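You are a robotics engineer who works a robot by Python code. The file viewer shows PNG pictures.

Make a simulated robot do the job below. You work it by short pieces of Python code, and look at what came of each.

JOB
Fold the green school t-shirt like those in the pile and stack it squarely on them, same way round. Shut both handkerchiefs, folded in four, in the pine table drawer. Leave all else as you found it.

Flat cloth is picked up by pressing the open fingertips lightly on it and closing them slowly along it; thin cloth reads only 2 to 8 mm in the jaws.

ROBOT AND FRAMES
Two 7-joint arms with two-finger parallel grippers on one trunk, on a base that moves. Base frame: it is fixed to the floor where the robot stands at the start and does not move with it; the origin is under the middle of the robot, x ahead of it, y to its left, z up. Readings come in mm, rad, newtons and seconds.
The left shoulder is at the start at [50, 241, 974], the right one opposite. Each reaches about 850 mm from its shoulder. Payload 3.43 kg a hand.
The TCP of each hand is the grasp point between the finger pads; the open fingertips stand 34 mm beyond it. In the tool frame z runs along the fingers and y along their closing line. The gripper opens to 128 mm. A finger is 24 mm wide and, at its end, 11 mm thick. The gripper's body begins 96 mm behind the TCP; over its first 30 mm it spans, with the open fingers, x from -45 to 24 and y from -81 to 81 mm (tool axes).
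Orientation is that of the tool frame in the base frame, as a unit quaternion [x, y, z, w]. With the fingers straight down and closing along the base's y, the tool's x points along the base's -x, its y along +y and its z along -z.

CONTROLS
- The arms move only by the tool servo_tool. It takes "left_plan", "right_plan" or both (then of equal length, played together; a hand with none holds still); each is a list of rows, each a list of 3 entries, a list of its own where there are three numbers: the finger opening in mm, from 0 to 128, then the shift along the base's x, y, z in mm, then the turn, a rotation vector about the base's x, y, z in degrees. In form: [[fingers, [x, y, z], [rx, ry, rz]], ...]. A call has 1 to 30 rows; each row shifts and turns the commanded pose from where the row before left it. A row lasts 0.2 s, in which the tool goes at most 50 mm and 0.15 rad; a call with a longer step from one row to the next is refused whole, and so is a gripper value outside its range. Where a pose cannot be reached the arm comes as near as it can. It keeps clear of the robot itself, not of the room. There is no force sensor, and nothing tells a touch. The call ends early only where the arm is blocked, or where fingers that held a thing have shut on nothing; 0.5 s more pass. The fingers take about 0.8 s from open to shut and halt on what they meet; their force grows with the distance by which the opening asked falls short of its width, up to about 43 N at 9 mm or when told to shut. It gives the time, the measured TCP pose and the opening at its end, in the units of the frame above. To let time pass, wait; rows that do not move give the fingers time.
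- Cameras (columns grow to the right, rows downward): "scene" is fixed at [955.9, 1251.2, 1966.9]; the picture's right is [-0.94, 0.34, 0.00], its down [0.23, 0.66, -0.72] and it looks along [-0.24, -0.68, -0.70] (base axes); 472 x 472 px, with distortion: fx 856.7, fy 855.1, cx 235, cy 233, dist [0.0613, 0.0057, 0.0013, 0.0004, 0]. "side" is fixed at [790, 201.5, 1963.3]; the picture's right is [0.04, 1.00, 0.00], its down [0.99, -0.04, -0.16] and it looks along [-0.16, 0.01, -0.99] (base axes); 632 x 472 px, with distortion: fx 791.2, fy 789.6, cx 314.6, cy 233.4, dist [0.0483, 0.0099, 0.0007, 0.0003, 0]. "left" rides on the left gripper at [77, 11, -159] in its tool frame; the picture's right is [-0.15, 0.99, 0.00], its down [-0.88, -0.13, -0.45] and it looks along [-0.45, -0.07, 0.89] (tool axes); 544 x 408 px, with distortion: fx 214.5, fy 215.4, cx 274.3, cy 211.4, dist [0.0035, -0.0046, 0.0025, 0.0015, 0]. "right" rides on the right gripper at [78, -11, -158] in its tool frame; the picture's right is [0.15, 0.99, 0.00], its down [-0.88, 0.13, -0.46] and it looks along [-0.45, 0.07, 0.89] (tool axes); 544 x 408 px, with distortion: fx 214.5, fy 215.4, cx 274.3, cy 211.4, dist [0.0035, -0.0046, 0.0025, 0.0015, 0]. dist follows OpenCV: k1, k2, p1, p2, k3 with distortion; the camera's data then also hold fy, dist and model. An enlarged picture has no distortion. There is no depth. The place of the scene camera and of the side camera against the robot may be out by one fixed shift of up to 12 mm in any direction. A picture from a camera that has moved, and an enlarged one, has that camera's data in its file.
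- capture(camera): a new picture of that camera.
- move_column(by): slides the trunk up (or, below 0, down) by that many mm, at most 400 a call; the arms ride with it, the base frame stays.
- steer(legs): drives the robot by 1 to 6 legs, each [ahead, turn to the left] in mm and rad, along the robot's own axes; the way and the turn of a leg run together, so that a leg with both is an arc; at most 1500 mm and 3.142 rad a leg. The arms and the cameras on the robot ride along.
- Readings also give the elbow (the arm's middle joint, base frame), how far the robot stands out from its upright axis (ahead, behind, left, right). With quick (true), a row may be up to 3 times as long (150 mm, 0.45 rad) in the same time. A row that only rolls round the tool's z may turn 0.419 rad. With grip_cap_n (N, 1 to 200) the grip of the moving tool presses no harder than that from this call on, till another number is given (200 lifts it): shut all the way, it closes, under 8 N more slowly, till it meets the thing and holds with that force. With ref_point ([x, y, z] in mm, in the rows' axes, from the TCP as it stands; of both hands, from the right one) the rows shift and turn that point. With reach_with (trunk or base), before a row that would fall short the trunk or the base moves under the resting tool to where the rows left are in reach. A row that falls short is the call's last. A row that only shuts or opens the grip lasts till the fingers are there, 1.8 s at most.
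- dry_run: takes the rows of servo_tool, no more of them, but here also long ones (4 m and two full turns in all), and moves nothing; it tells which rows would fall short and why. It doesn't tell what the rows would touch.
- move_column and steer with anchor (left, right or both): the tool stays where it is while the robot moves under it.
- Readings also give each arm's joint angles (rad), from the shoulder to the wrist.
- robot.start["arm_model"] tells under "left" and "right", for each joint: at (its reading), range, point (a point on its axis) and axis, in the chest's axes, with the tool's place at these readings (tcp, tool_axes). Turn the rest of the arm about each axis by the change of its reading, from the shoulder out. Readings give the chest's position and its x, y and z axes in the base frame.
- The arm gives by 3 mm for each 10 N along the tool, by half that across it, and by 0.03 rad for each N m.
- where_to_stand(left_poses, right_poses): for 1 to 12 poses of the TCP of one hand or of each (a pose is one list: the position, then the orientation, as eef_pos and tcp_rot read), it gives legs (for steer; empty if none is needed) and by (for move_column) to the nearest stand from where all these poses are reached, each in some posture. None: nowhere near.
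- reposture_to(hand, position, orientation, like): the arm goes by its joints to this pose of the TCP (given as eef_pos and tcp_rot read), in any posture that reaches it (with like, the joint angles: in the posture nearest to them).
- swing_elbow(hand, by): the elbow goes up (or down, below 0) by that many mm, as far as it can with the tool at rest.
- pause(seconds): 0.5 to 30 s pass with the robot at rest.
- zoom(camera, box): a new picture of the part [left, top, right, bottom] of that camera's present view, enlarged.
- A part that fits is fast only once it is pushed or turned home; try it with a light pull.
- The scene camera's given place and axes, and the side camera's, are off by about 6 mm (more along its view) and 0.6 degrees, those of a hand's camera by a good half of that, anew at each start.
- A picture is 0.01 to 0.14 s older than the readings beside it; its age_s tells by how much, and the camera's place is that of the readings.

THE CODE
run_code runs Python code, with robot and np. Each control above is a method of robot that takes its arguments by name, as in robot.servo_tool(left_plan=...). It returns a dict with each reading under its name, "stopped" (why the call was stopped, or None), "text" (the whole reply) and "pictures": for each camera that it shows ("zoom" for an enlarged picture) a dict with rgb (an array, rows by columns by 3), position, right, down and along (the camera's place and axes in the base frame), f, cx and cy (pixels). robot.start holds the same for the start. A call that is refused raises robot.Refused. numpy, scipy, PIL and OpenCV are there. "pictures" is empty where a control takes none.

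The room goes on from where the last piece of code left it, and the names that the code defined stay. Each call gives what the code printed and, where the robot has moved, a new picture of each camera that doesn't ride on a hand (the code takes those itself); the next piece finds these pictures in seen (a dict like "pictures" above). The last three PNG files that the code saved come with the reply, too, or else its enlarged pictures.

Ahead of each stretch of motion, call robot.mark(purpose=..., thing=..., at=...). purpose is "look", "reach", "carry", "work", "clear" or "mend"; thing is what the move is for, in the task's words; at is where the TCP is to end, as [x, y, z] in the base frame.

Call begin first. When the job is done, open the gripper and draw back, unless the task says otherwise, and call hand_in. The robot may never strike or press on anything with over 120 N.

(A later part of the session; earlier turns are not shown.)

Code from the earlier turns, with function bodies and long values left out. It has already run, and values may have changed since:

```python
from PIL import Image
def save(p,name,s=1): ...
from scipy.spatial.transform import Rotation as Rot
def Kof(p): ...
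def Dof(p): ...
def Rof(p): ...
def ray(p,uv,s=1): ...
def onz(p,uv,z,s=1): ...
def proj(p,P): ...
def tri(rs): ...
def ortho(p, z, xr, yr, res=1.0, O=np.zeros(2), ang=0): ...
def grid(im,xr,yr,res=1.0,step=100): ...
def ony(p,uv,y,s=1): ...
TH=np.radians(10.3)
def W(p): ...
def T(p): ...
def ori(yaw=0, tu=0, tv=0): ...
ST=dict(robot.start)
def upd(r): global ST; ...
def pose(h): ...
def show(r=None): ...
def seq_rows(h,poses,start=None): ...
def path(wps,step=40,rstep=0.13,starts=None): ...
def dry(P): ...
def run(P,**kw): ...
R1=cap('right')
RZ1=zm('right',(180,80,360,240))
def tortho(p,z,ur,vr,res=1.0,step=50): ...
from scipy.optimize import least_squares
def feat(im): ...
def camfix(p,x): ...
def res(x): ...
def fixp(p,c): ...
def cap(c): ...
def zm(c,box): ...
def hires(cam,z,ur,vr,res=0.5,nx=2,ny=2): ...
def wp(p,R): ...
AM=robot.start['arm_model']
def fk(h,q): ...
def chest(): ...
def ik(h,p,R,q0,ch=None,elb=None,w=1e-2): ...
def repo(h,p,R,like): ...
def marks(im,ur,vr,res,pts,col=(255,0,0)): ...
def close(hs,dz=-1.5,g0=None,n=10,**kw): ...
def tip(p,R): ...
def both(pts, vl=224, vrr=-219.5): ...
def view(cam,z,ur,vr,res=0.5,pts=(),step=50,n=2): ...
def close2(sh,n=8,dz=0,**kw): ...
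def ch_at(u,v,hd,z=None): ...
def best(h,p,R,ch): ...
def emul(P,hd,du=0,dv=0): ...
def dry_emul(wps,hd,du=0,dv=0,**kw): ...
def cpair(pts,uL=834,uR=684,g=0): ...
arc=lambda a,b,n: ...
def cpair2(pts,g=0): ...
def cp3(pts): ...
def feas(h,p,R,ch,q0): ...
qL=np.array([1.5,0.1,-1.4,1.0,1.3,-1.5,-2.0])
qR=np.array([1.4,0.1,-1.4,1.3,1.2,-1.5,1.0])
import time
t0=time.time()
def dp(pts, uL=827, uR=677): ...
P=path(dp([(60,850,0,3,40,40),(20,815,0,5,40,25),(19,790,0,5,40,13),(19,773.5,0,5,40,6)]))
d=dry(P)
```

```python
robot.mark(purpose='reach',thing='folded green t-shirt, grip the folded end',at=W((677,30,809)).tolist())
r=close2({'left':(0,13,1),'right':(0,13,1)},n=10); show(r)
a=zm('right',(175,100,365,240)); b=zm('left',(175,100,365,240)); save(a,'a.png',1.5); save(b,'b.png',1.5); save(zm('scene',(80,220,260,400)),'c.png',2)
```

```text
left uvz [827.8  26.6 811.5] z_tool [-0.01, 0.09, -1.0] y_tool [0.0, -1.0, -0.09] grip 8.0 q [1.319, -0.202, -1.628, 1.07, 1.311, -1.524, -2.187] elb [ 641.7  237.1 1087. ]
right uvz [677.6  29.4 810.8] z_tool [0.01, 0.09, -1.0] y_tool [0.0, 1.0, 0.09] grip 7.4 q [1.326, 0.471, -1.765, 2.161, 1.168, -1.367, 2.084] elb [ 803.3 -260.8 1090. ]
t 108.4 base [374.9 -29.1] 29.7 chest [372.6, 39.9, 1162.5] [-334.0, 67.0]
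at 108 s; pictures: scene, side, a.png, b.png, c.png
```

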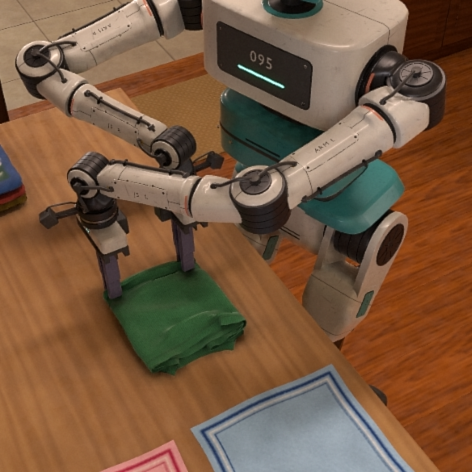

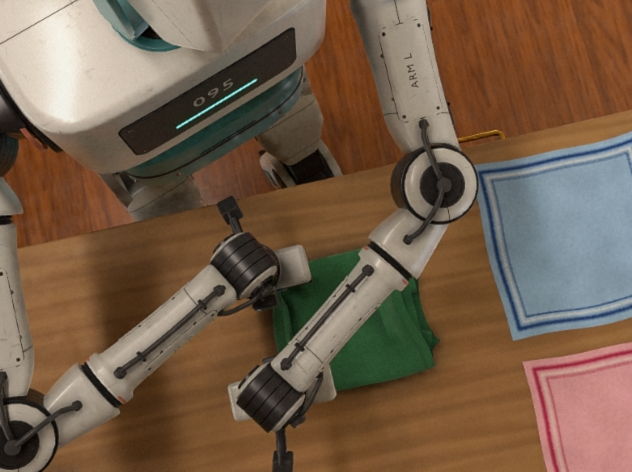

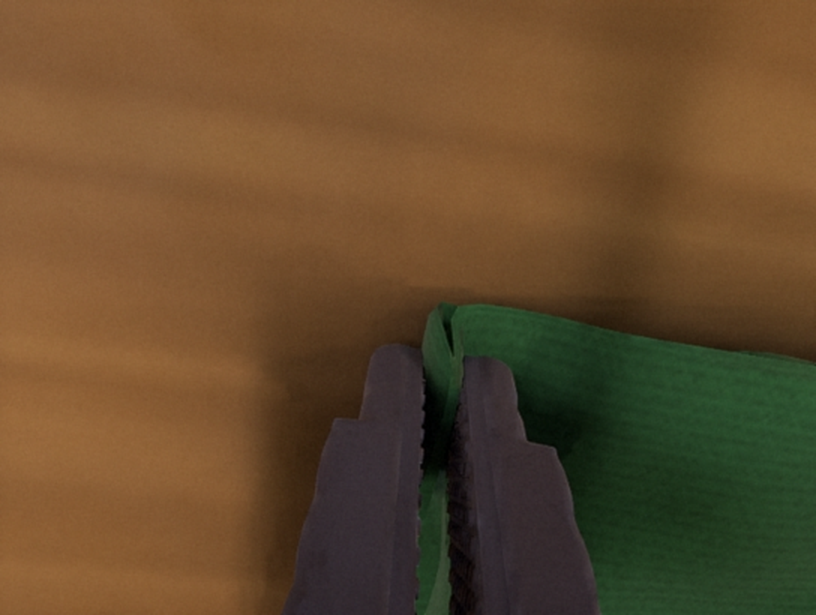

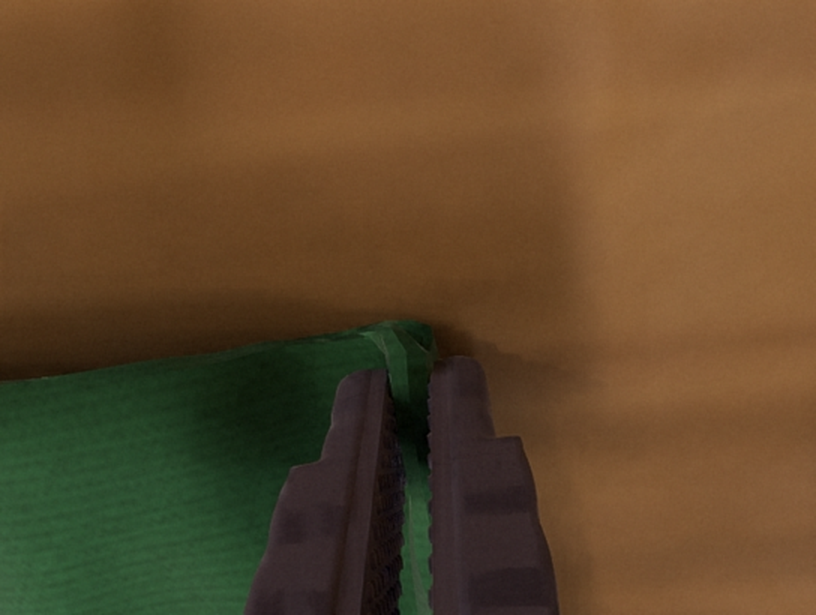

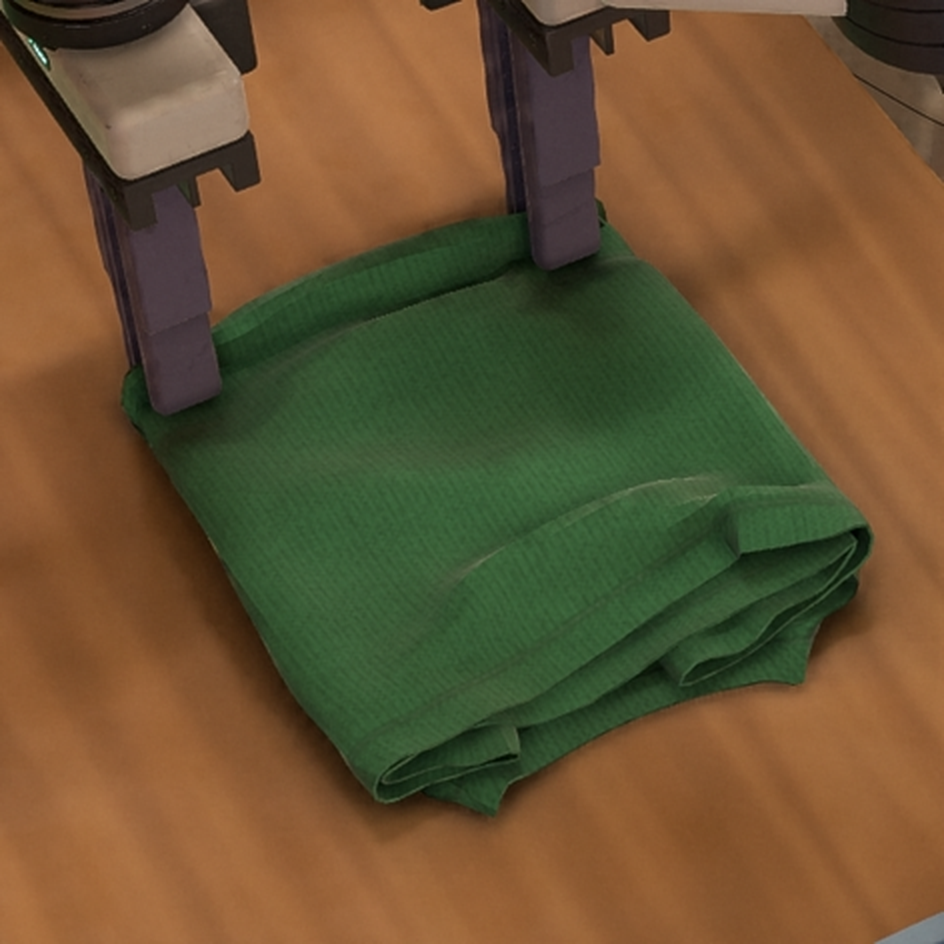

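```python
P=path(dp([(33,797,0,5,0,10),(50,850,2,4,0,20),(85,920,5,2,0,26),(125,990,8,0,0,26),(135,1090,14,0,0,26)])); d=dry(P)
robot.mark(purpose='carry',thing='folded green t-shirt',at=W((892,-318,890)).tolist())
if 'every row' in d['text']:
    r=run(P); show(r)
    save(zm('scene',(0,100,280,380)),'c.png',2)
    a=zm('right',(135,60,405,260)); b=zm('left',(135,60,405,260)); save(a,'a.png',1.5); save(b,'b.png',1.5)
```

```text
18 rows: every row is in reach
left uvz [ 818.8  137.6 1119. ] z_tool [0.24, 0.0, -0.97] y_tool [0.0, -1.0, 0.0] grip 7.0 q [1.84, 0.25, -1.318, 1.539, 1.621, -1.754, -2.168] elb [ 597.8  370.1 1249. ]
right uvz [ 668.6  135.2 1119.3] z_tool [0.24, -0.0, -0.97] y_tool [0.0, 1.0, -0.0] grip 7.0 q [2.098, 0.009, -1.429, 1.71, 1.904, -1.744, 2.077] elb [ 747.5 -131.8 1322. ]
t 112.5 base [374.9 -29.1] 29.7 chest [373.6, 40.5, 1163.8] [-334.0, 67.0]
at 113 s; pictures: scene, side, c.png, a.png, b.png
```

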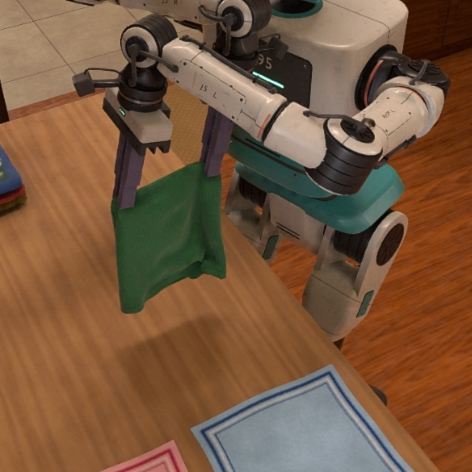

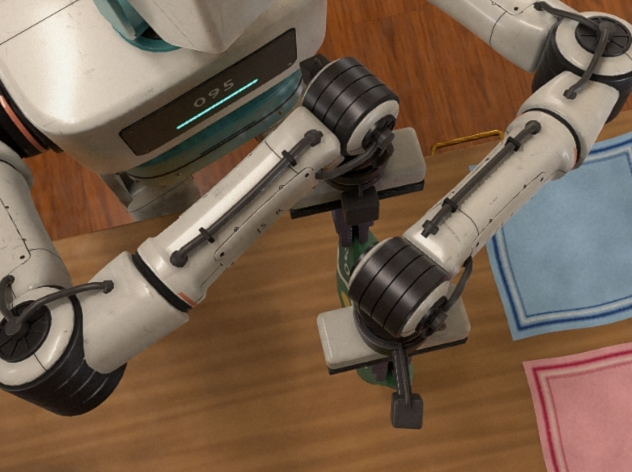

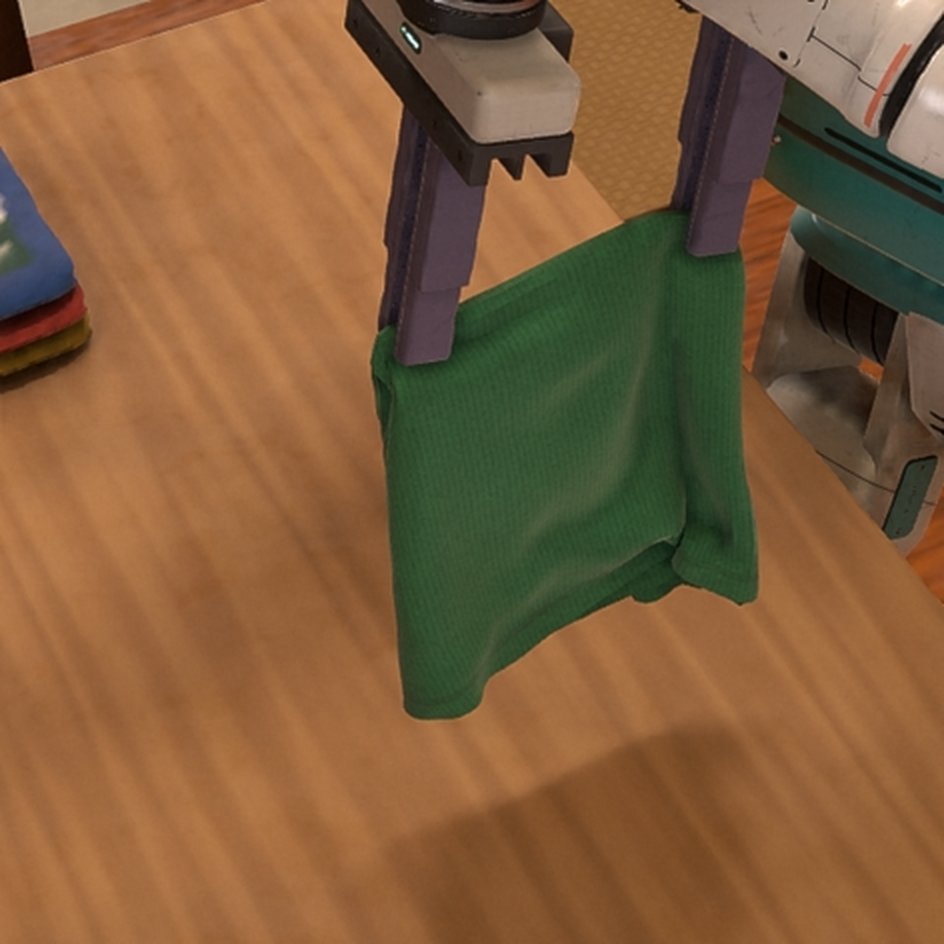

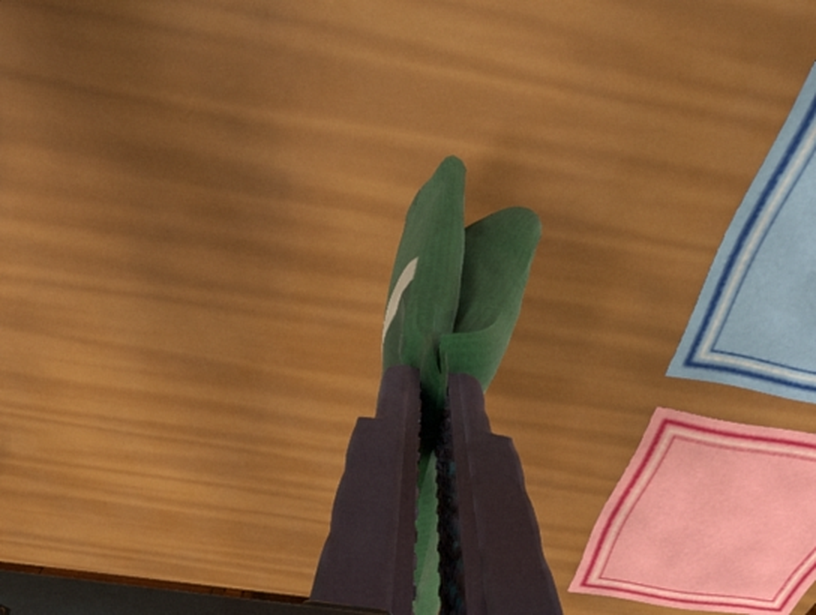

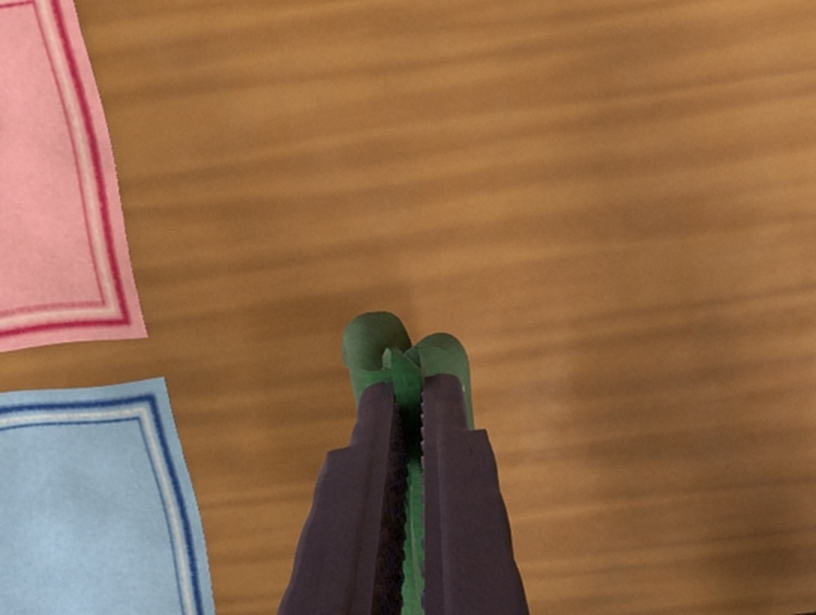

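```python
def base():
    b=ST['robot x, y, heading']; p=T([b[0],b[1],0]); return p[0],p[1],np.degrees(b[2]-TH)
def arc_to(u,v):
    bu,bv,hd=base(); a=np.arctan2(v-bv,u-bu)-np.radians(hd); c=np.hypot(u-bu,v-bv)
    return [float(c*(a/np.sin(a) if abs(a)>1e-4 else 1)),float(2*a)]
r=upd(robot.steer(legs=[[-250,0],[0,float(np.radians(-62.5))]])); show(r); print(base())
leg=arc_to(403,-260); print(leg,'end heading',base()[2]+np.degrees(leg[1]))
if not r.get('stopped') and abs(base()[2]+np.degrees(leg[1])+15)<4:
    r=upd(robot.steer(legs=[leg])); show(r); print(base())
save(cap('right'),'a.png',2); save(cap('left'),'b.png',2)
```

```text
left uvz [ 486.9 -431.3 1119.4] z_tool [0.11, -0.22, -0.97] y_tool [-0.89, -0.45, 0.0] grip 7.0 q [1.838, 0.25, -1.316, 1.541, 1.618, -1.754, -2.173] elb [ 592.7 -128.  1249. ]
right uvz [ 416.3 -298.9 1119.6] z_tool [0.11, -0.21, -0.97] y_tool [0.89, 0.46, -0.0] grip 6.8 q [2.096, 0.009, -1.429, 1.709, 1.902, -1.745, 2.073] elb [ 215.6 -491.5 1322. ]
t 118.0 base [ 139.6 -109.9] -32.9 chest [155.3, -85.1, 1163.8] [-335.0, 66.0]
(np.float64(139.59360665788574), np.float64(-109.93118292933754), np.float64(-43.245073220022334))
[306.01052688685263, 0.4738181815069886] end heading -16.097291163108295
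STOPPED stopped in leg 1: the robot was blocked (the scanner: something stands in the base's way); the commanded pose is now the measured one
left uvz [ 824.9 -404.5 1119.5] z_tool [0.19, -0.16, -0.97] y_tool [-0.63, -0.78, 0.0] grip 7.0 q [1.838, 0.251, -1.314, 1.543, 1.618, -1.754, -2.175] elb [ 797.7  -85.  1249. ]
right uvz [ 706.7 -313.4 1119.1] z_tool [0.18, -0.15, -0.97] y_tool [0.62, 0.78, -0.0] grip 6.8 q [2.094, 0.01, -1.429, 1.712, 1.902, -1.745, 2.072] elb [ 601.6 -570.8 1321. ]
t 124.6 base [ 379.2 -254.3] -9.1 chest [415.1, -184.3, 1163.8] [-335.0, 66.0]
(np.float64(379.24075284175836), np.float64(-254.30723816678193), np.float64(-19.352733163067008))
at 125 s; pictures: scene, side, a.png, b.png
```

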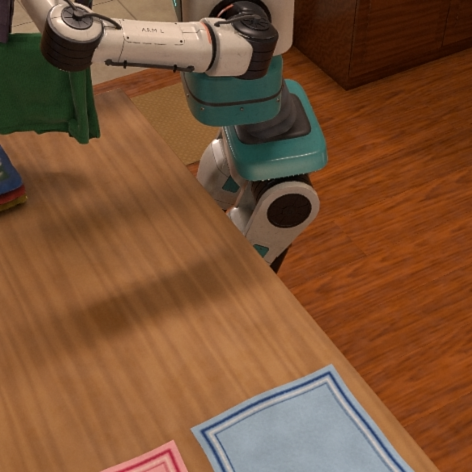

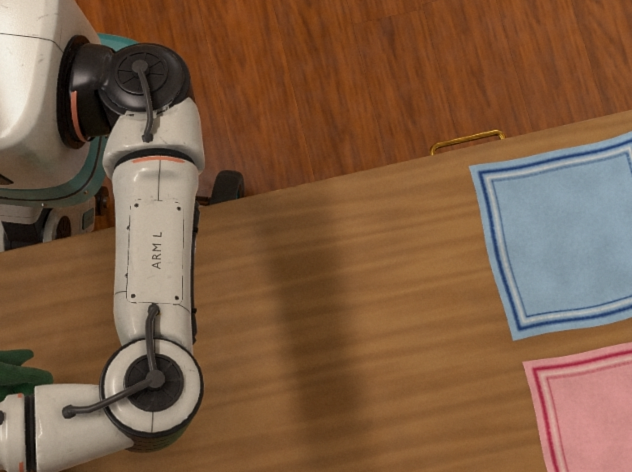

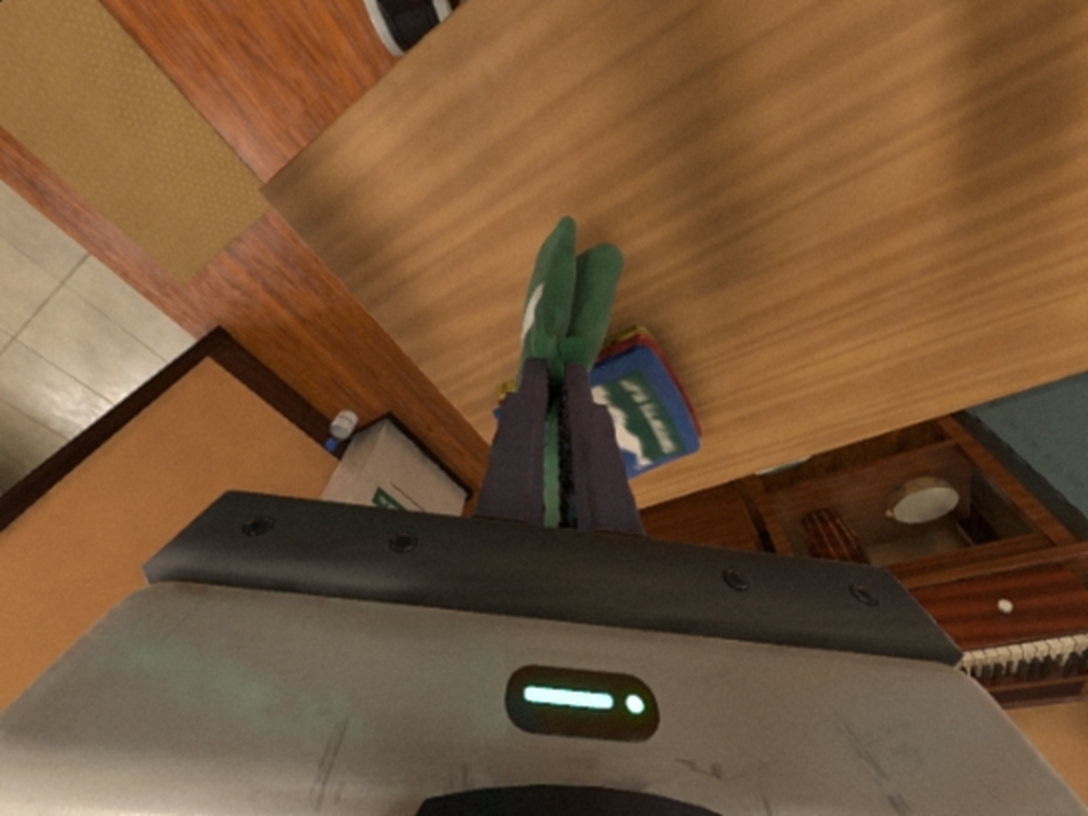

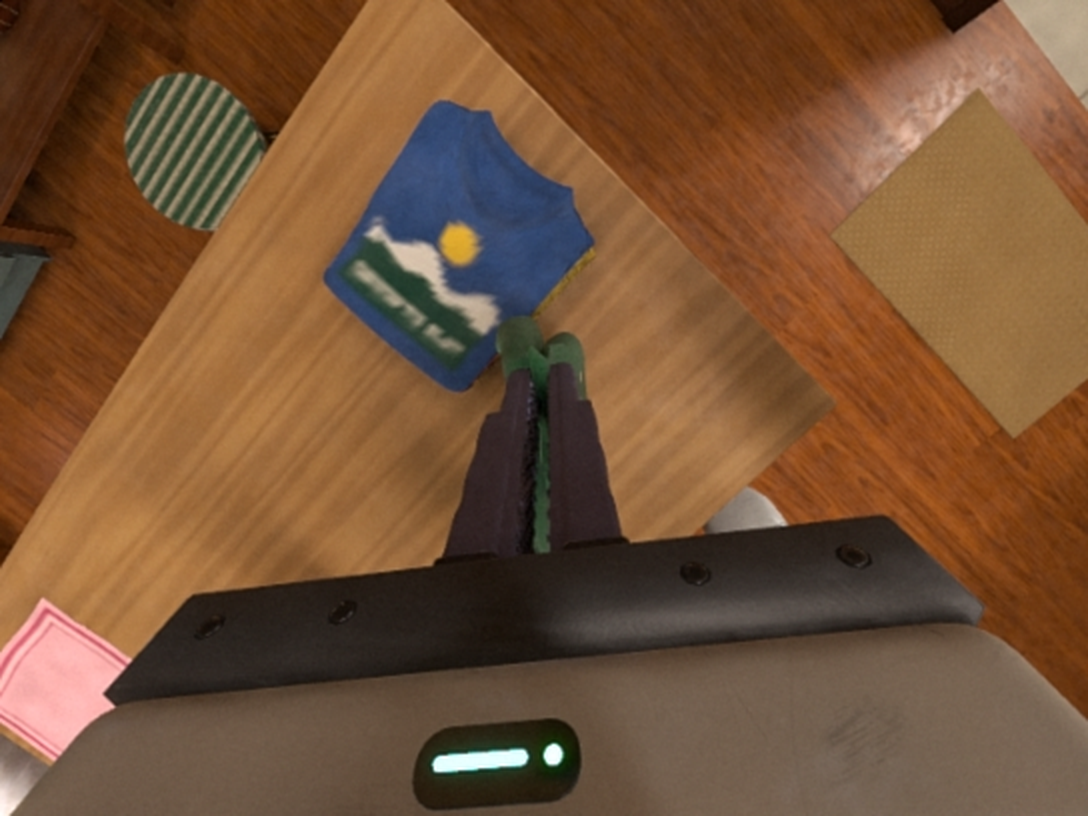

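```python
Image.fromarray(view('left',832,(820,1120),(-600,-240),0.4)).save('a.png')
def dq(pts,uc=967,half=75):
    # (v,z,tu,tv,grip,step[,du[,yaw]]): pair of tips about centre (uc+du,v), line turned by yaw
    out={'left':[],'right':[]}
    for t in pts:
        v,z,tu,tv,g,s=t[:6]; du=t[6] if len(t)>6 else 0; yw=t[7] if len(t)>7 else 0
        Q=Rot.from_euler('z',yw,degrees=True); e=Q.apply([half,0,0]); c=np.array([uc+du,v,z])
        a=Q*ori(-180,tu,tv); b=Q*ori(0,tu,tv)
        out['left'].append((tip(c+e,a),a,g,s)); out['right'].append((tip(c-e,b),b,g,s))
    return out
for lam in (16,22,28):
    pts=[(-460,1092,lam,-14,0,30,-100,-22),(-555,1085,lam,-34,0,30,-15,-5),(-562,1015,lam,-36,0,25),(-500,1012,lam,-32,0,20),(-420,950,lam,-20,0,22),(-350,890,lam,-10,0,22),(-318,862,lam,-6,0,15),(-275,858,lam,0,30,15)]
    P=path(dq(pts)); print(lam,end=' '); dry(P)
```

```text
16 32 rows: every row is in reach
22 32 rows: every row is in reach
28 32 rows: every row is in reach
at 125 s; pictures: scene, side, a.png
```

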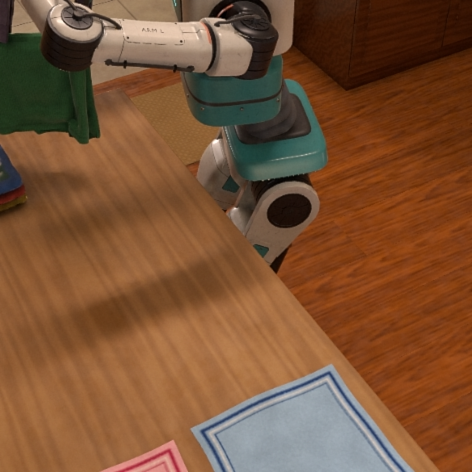

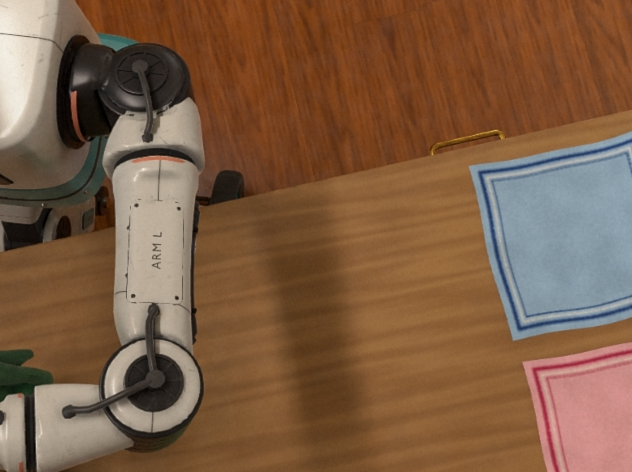

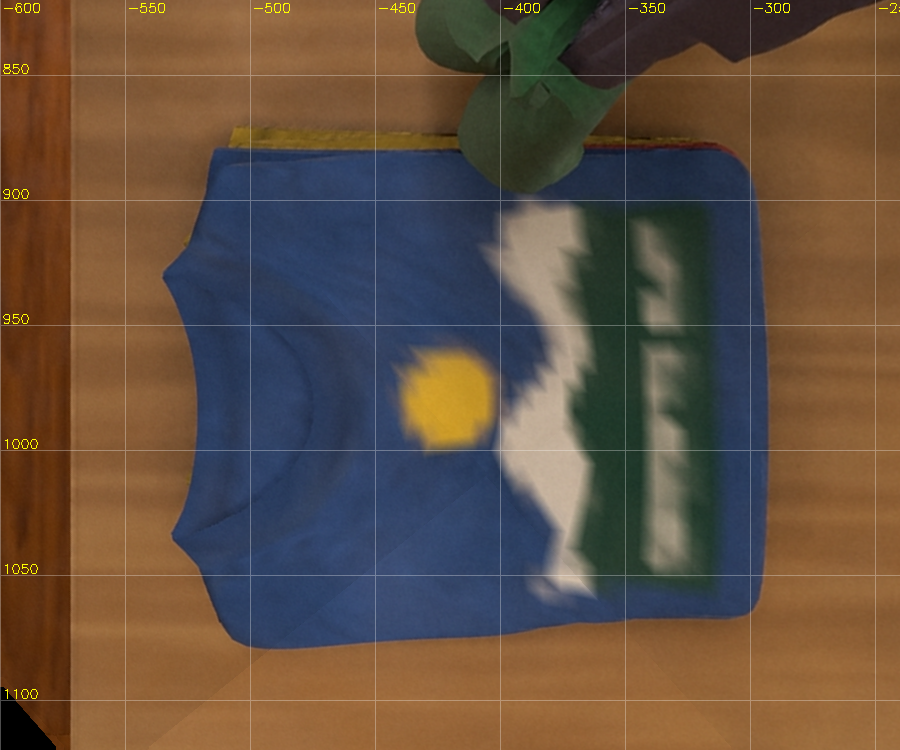

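```python
L4=cap('left');R4=cap('right')
print('table corner L',T(onz(L4,(833,402),772,2)),'R',T(onz(R4,(261,188),772,2)),'pink',T(onz(L4,(44,599),773,2)))
RZ1f=fixp(RZ1,'right')
# features: in RZ1 (2x) and in the ortho just shown (u,v at z 832)
def oray(p,u,v,z): o=p['position']; d=W((u,v,z))-o; return o,d/np.linalg.norm(d)
for nm,a,b in [('sun',(489,509),(979,-421)),('collar tip near',(148,328),(930,-535)),('print c1',(843,372),(902,-316)),('print c2',(735,695),(1056,-313)),('hem corner',(198,173),(880,-514)),('yellow corner',(238,99),(871,-507)),('text gap',(745,490),(956,-335))]:
    X,e=tri([ray(RZ1f,a,2),oray(L4,*b,832)]); print(nm,T(X),np.array(e))
```

```text
table corner L [ 550.2 -586.3  772. ] R [ 541.7 -578.7  772. ] pink [1142.1  353.2  773. ]
sun [ 983.5 -421.   816.3] [0.5 0.5]
collar tip near [ 934.1 -540.4  808.6] [0.3 0.3]
print c1 [ 903.2 -314.1  822.3] [0.6 0.6]
print c2 [1061.6 -309.4  819.8] [0.3 0.3]
hem corner [ 881.9 -519.7  803. ] [0.7 0.7]
yellow corner [ 874.7 -518.1  761.9] [0.1 0.1]
text gap [ 960.4 -331.   813.4] [0. 0.]
at 125 s; pictures: none, as the robot has not moved
```

```python
ur_=(480,1260);vr_=(-640,-200)
ims=[grid(hires('left',772,ur_,vr_,1.0,3,3),ur_,vr_,1.0,50),grid(hires('right',772,ur_,vr_,1.0,3,3),ur_,vr_,1.0,50),grid(ortho(fixp(R1,'right'),772,ur_,vr_,1.0,ang=TH),ur_,vr_,1.0,50),grid(hires('scene',772,ur_,vr_,1.0,2,2),ur_,vr_,1.0,50)]
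Image.fromarray(np.hstack(ims)).save('a.png')
print(ST['robot x, y, heading'],ST['chest position'],ST['chest axes'])
```

```text
[418.6, -182.4, -0.158] [415.1, -184.3, 1163.8] [[0.9883, -0.1523, 0.0], [0.1523, 0.9883, 0.0], [0.0001, 0.0, 1.0]]
at 125 s; pictures: a.png
```

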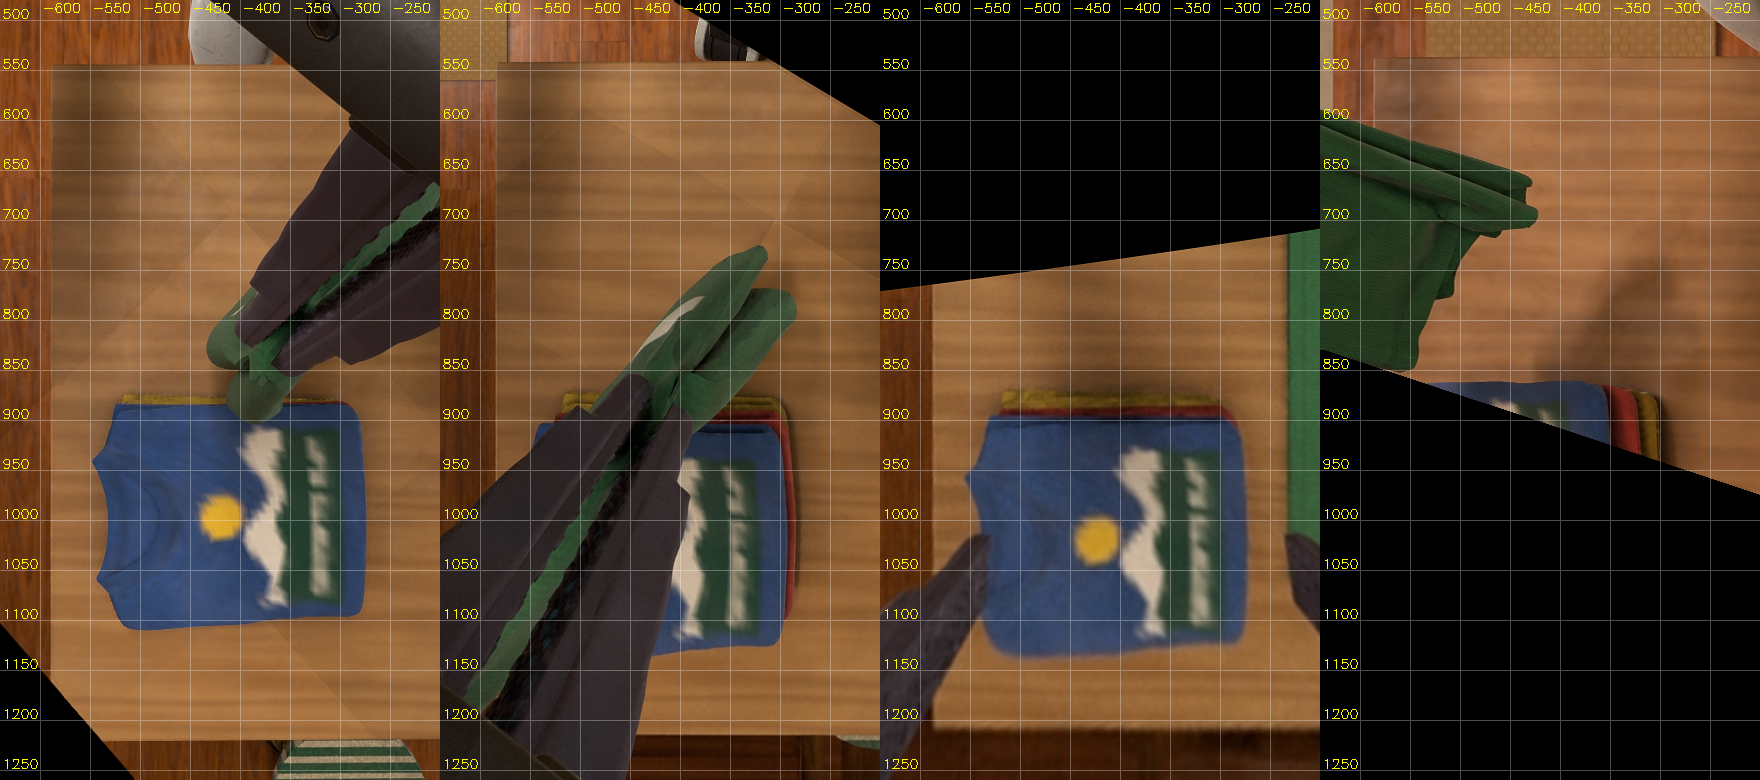

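```python
lam=16
ptsA=[(-460,1090,lam,-14,0,30,-105,-22),(-560,1078,lam,-33,0,30,-18,-5),(-568,1040,lam,-36,0,22),(-566,1004,lam,-36,0,16),(-500,1002,lam,-33,0,14),(-445,968,lam,-28,0,16)]
for tvE in (-25,-18,-12):
    ptsB=[(-382,912,lam,(tvE-26)/2,0,18),(-338,872,lam,tvE,0,16),(-315,857,lam,tvE,0,10),(-280,856,lam,tvE*0.5,30,12)]
    P=path(dq(ptsA+ptsB,974)); print(tvE,end=' '); dry(P)
P=path(dq(ptsA,974)); d=dry(P)
robot.mark(purpose='carry',thing='folded green t-shirt, onto the pile',at=W((892,-308,889)).tolist())
if 'every row' in d['text']:
    r=run(P); show(r)
    save(cap('right'),'a.png',2); save(cap('left'),'b.png',2)
```

```text
-25 40 rows: left hand would fall short: row 8 (row 8: the arm is stretched; short by 6.0 mm and 0.017 rad; another posture of the arm reaches the last pose; with reach_with the robot looks for a place from which the rows are in reach)
right hand would fall short: row 24, 25, 26, 27, 28, 29, 30 (row 24: the arm would meet the robot's body; short by 6.0 mm and 0.0 rad; no clear posture reaches the last pose from here; it does with the tool turned by [0.244, 0.052, 0.07] rad about the base axes; with reach_with the robot looks for a place from which the rows are in reach)
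-18 40 rows: left hand would fall short: row 8 (row 8: the arm is stretched; short by 6.0 mm and 0.017 rad; another posture of the arm reaches the last pose; with reach_with the robot looks for a place from which the rows are in reach)
right hand would fall short: row 27, 28, 29, 30 (row 27: the arm would meet the robot's body; short by 9.0 mm and 0.0 rad; the last pose is in reach with the trunk moved by -50.0 mm; with reach_with the robot looks for a place from which the rows are in reach)
-12 40 rows: left hand would fall short: row 8 (row 8: the arm is stretched; short by 6.0 mm and 0.017 rad; another posture of the arm reaches the last pose; with reach_with the robot looks for a place from which the rows are in reach)
25 rows: left hand would fall short: row 10 (row 10: the arm is stretched; short by 6.0 mm and 0.017 rad; another posture of the arm reaches the last pose; with reach_with the robot looks for a place from which the rows are in reach)
at 125 s; pictures: scene, side
```

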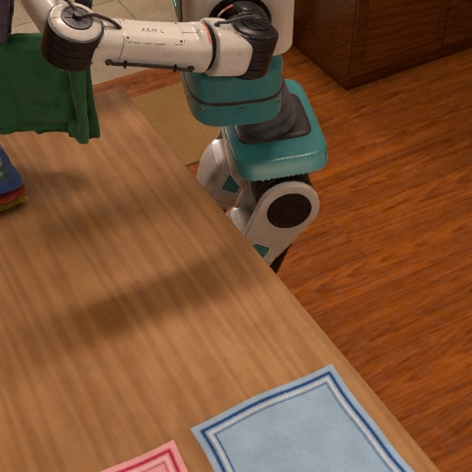

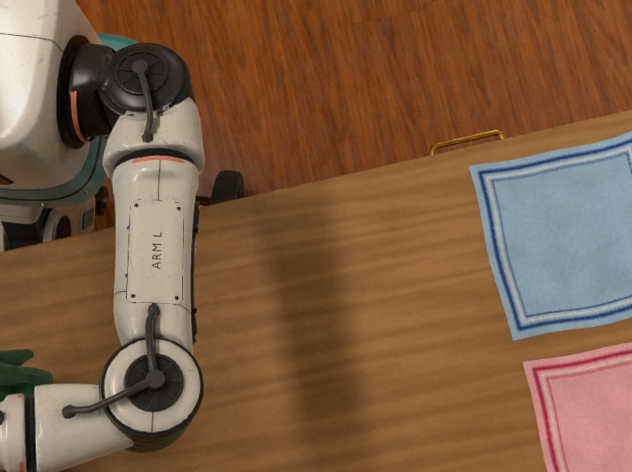

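```python
ptsA=[(-460,1088,17,-17,0,30,-105,-22),(-555,1072,20,-37,0,30,-20,-5),(-567,1036,19,-39,0,22),(-565,1004,18,-38,0,16),(-500,1002,17,-33,0,14),(-445,968,16,-26,0,16)]
ptsB=[(-382,912,16,-19,0,18),(-338,872,16,-13,0,16),(-315,857,16,-12,0,10),(-280,856,16,-5,30,12)]
d0=dry(path(dq(ptsA+ptsB,974)))
P=path(dq(ptsA,974)); d=dry(P)
robot.mark(purpose='carry',thing='folded green t-shirt, onto the pile',at=W((892,-308,889)).tolist())
if 'every row' in d['text'] and 'every row' in d0['text']:
    r=run(P); show(r)
    save(cap('right'),'a.png',2); save(cap('left'),'b.png',2)
```

```text
39 rows: every row is in reach
24 rows: every row is in reach
left uvz [1039.9 -430.6  996.3] z_tool [0.27, -0.44, -0.86] y_tool [-0.06, -0.9, 0.44] grip 6.8 q [1.513, 0.271, -1.314, 1.002, 1.379, -1.206, -2.096] elb [ 809.4  -82.  1151. ]
right uvz [ 890.9 -430.3  996.6] z_tool [0.26, -0.43, -0.86] y_tool [0.06, 0.9, -0.43] grip 6.4 q [1.904, -0.091, -1.901, 1.265, 1.513, -1.562, 0.977] elb [ 635.8 -550.6 1258. ]
t 129.8 base [ 379.2 -254.3] -9.1 chest [415.2, -184.2, 1163.6] [-335.0, 66.0]
at 130 s; pictures: scene, side, a.png, b.png
```

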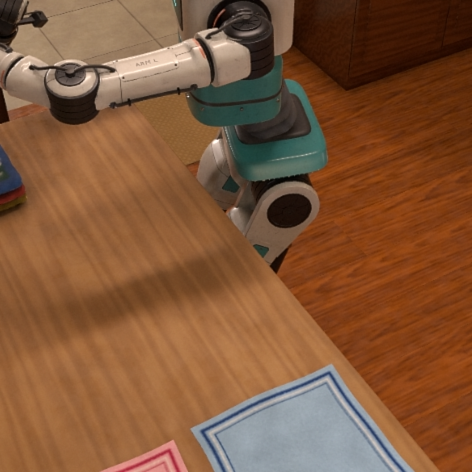

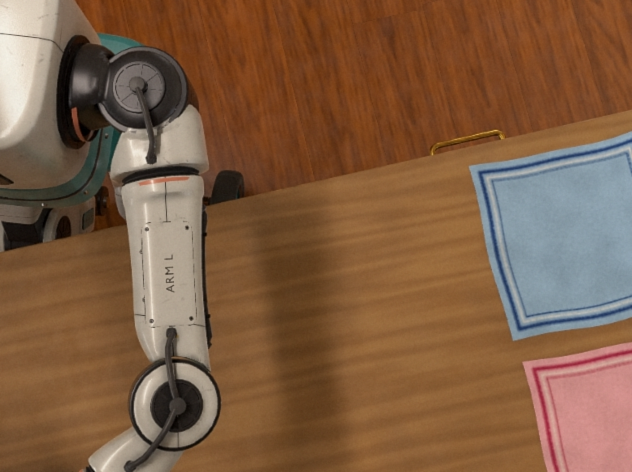

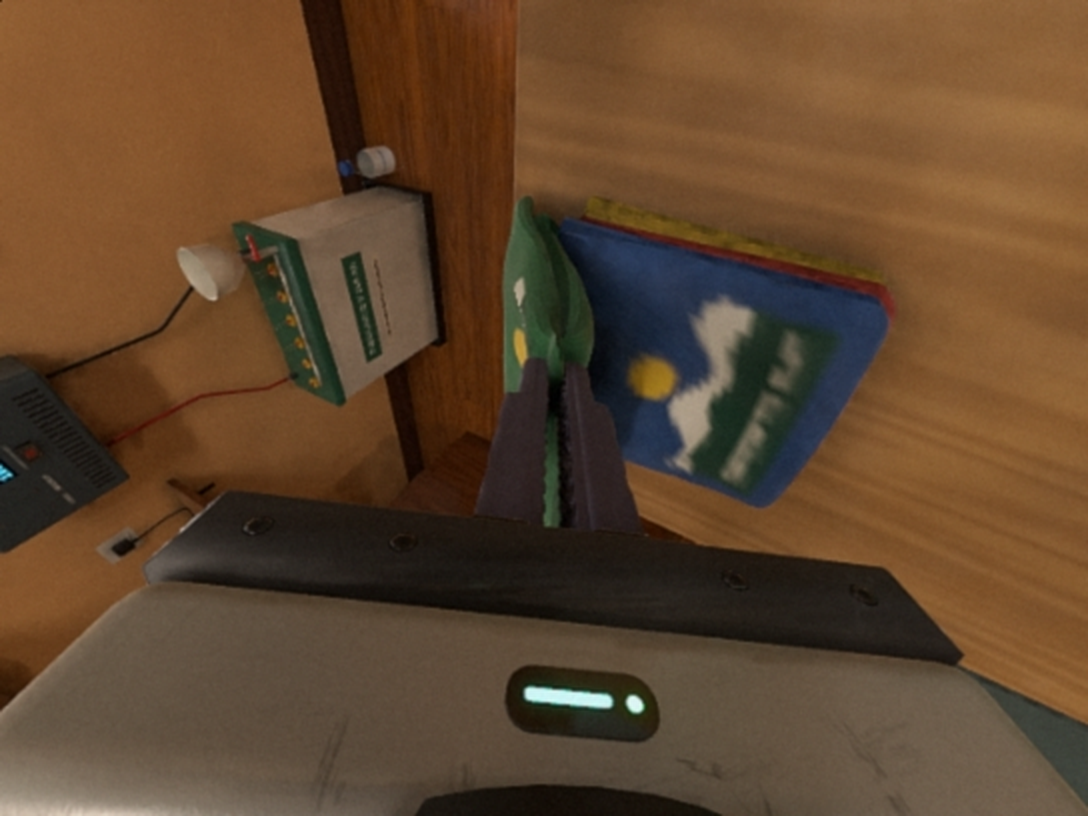

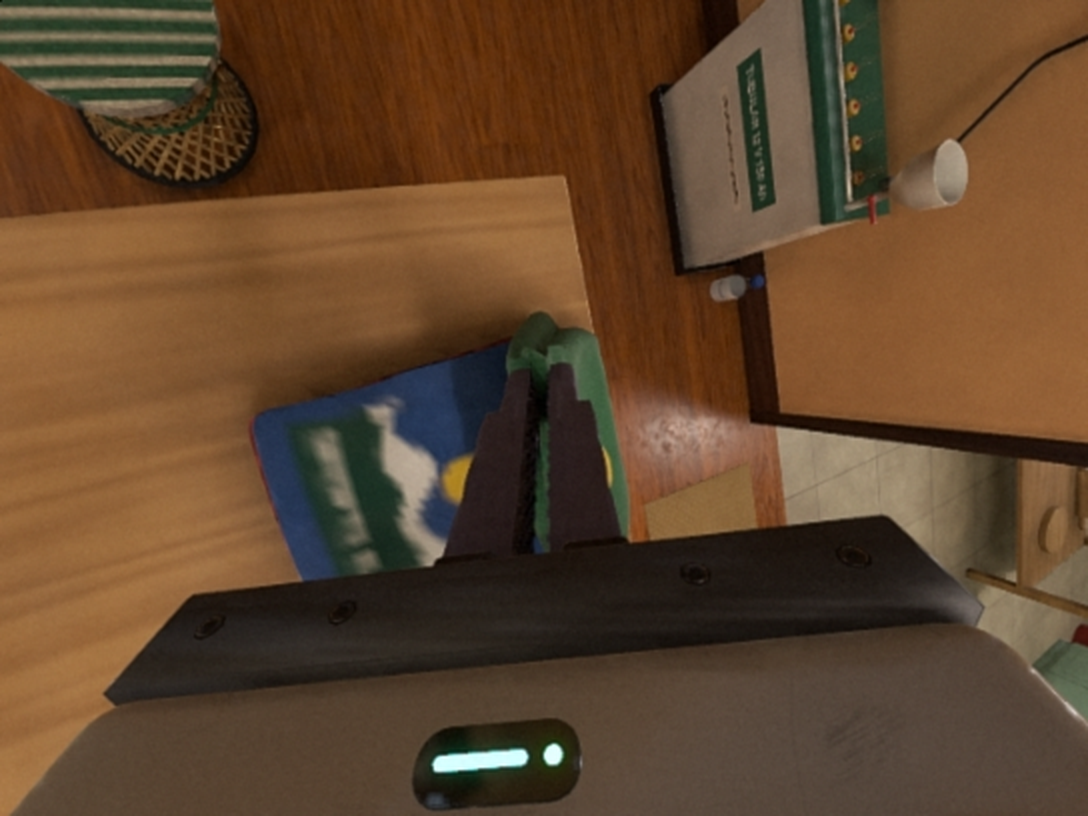

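```python
za=zm('right',(225,80,345,200)); zb=zm('left',(215,135,335,235)); save(za,'a.png',2); save(zb,'b.png',2)
Rr4=cap('right');Ll4=cap('left')
print('green near end',T(onz(Rr4,(526,196),815,2)),'pile near corner',T(onz(Rr4,(565,219),815,2)))
print('green far',T(onz(Ll4,(541,312),830,2)),T(onz(Ll4,(580,328),830,2)),'pile far edge',T(onz(Ll4,(500,343),822,2)))
```

```text
green near end [ 868.3 -550.9  815. ] pile near corner [ 877.4 -517.1  815. ]
green far [1093.7 -507.7  830. ] [1075.  -539.7  830. ] pile far edge [1076.5 -470.7  822. ]
at 131 s; pictures: a.png, b.png
```

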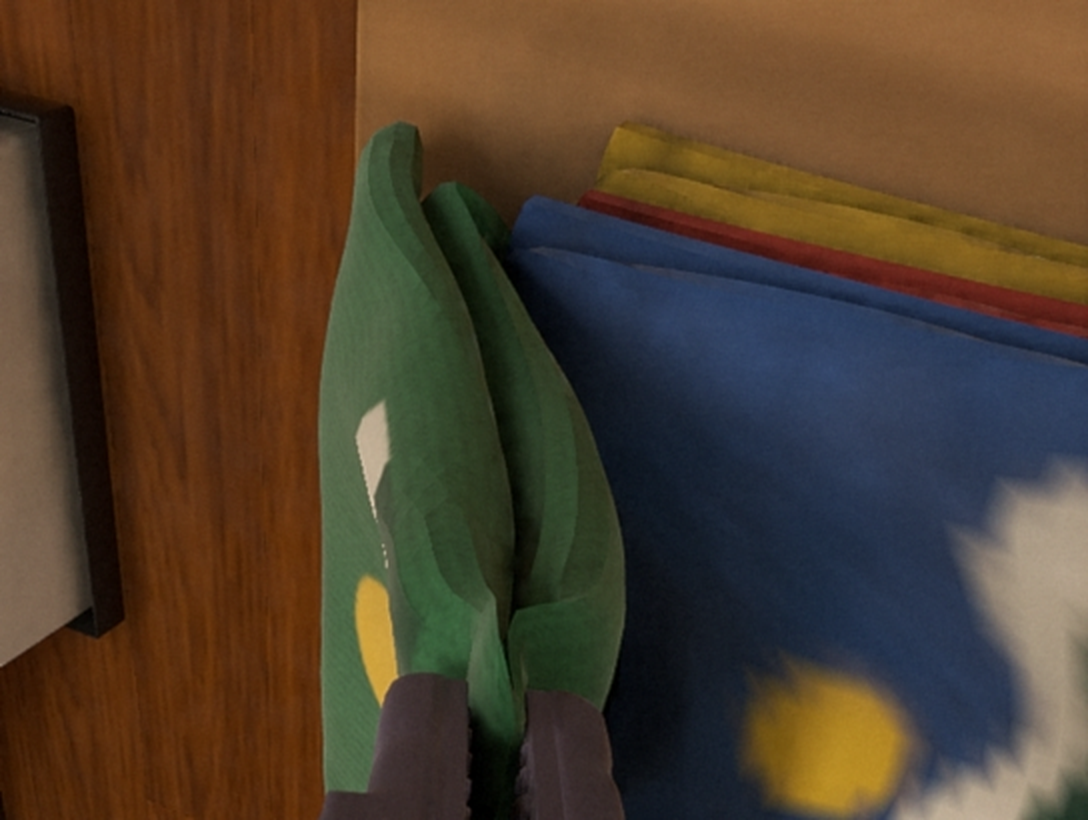

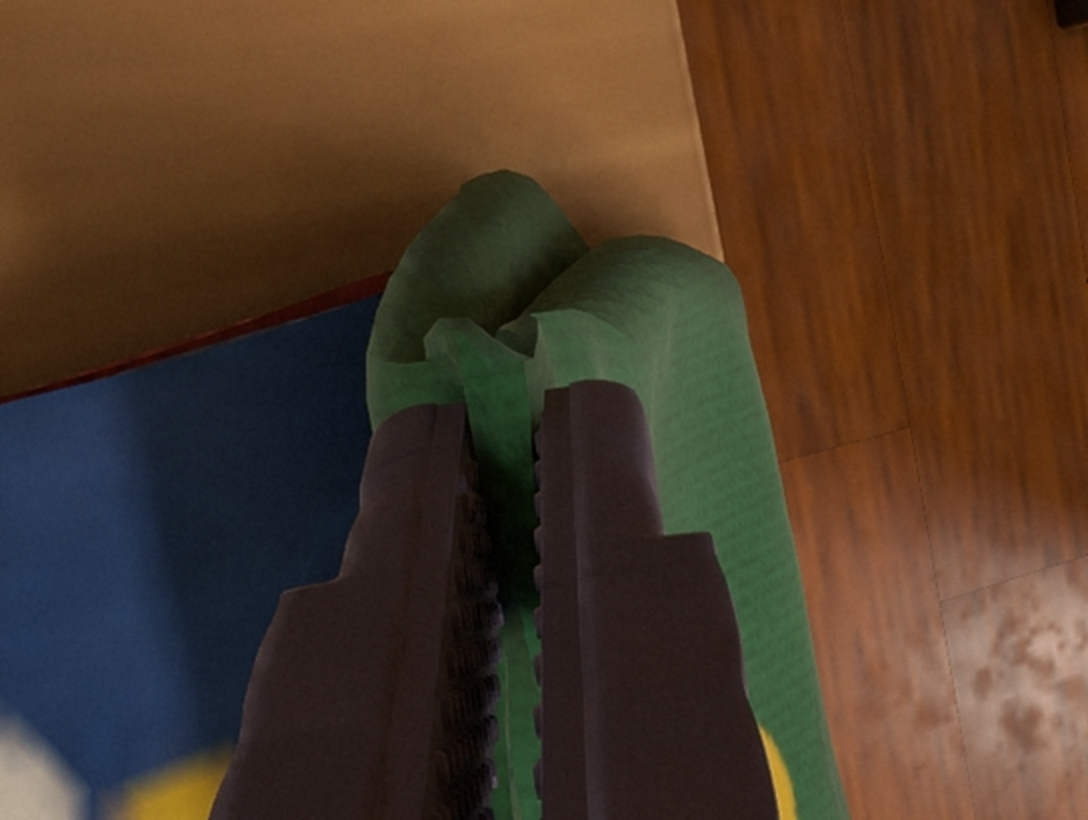

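```python
P=path(dq([(-382,918,16,-19,0,16,-1),(-338,876,16,-13,0,14,-1),(-314,858,16,-12,0,10,-1)],974)); d=dry(P)
if 'every row' in d['text']:
    r=run(P); show(r)
    save(cap('right'),'a.png',2); save(cap('left'),'b.png',2)
    Image.fromarray(np.hstack([view('right',835,(820,1120),(-600,-240),0.5),view('left',835,(820,1120),(-600,-240),0.5)])).save('c.png')
```

```text
13 rows: every row is in reach
left uvz [1038.8 -306.7  890.1] z_tool [0.27, -0.2, -0.94] y_tool [-0.03, -0.98, 0.2] grip 6.8 q [1.412, 0.504, -1.464, 1.223, 1.29, -1.232, -2.07] elb [ 807.3   -9.5 1121. ]
right uvz [ 887.7 -307.6  890. ] z_tool [0.28, -0.2, -0.94] y_tool [0.03, 0.98, -0.21] grip 6.4 q [1.663, -0.279, -1.883, 1.121, 1.445, -1.354, 1.107] elb [ 653.5 -497.9 1185. ]
t 133.6 base [ 379.2 -254.3] -9.1 chest [415.1, -184.5, 1163.9] [-335.0, 66.0]
at 134 s; pictures: scene, side, a.png, b.png, c.png
```

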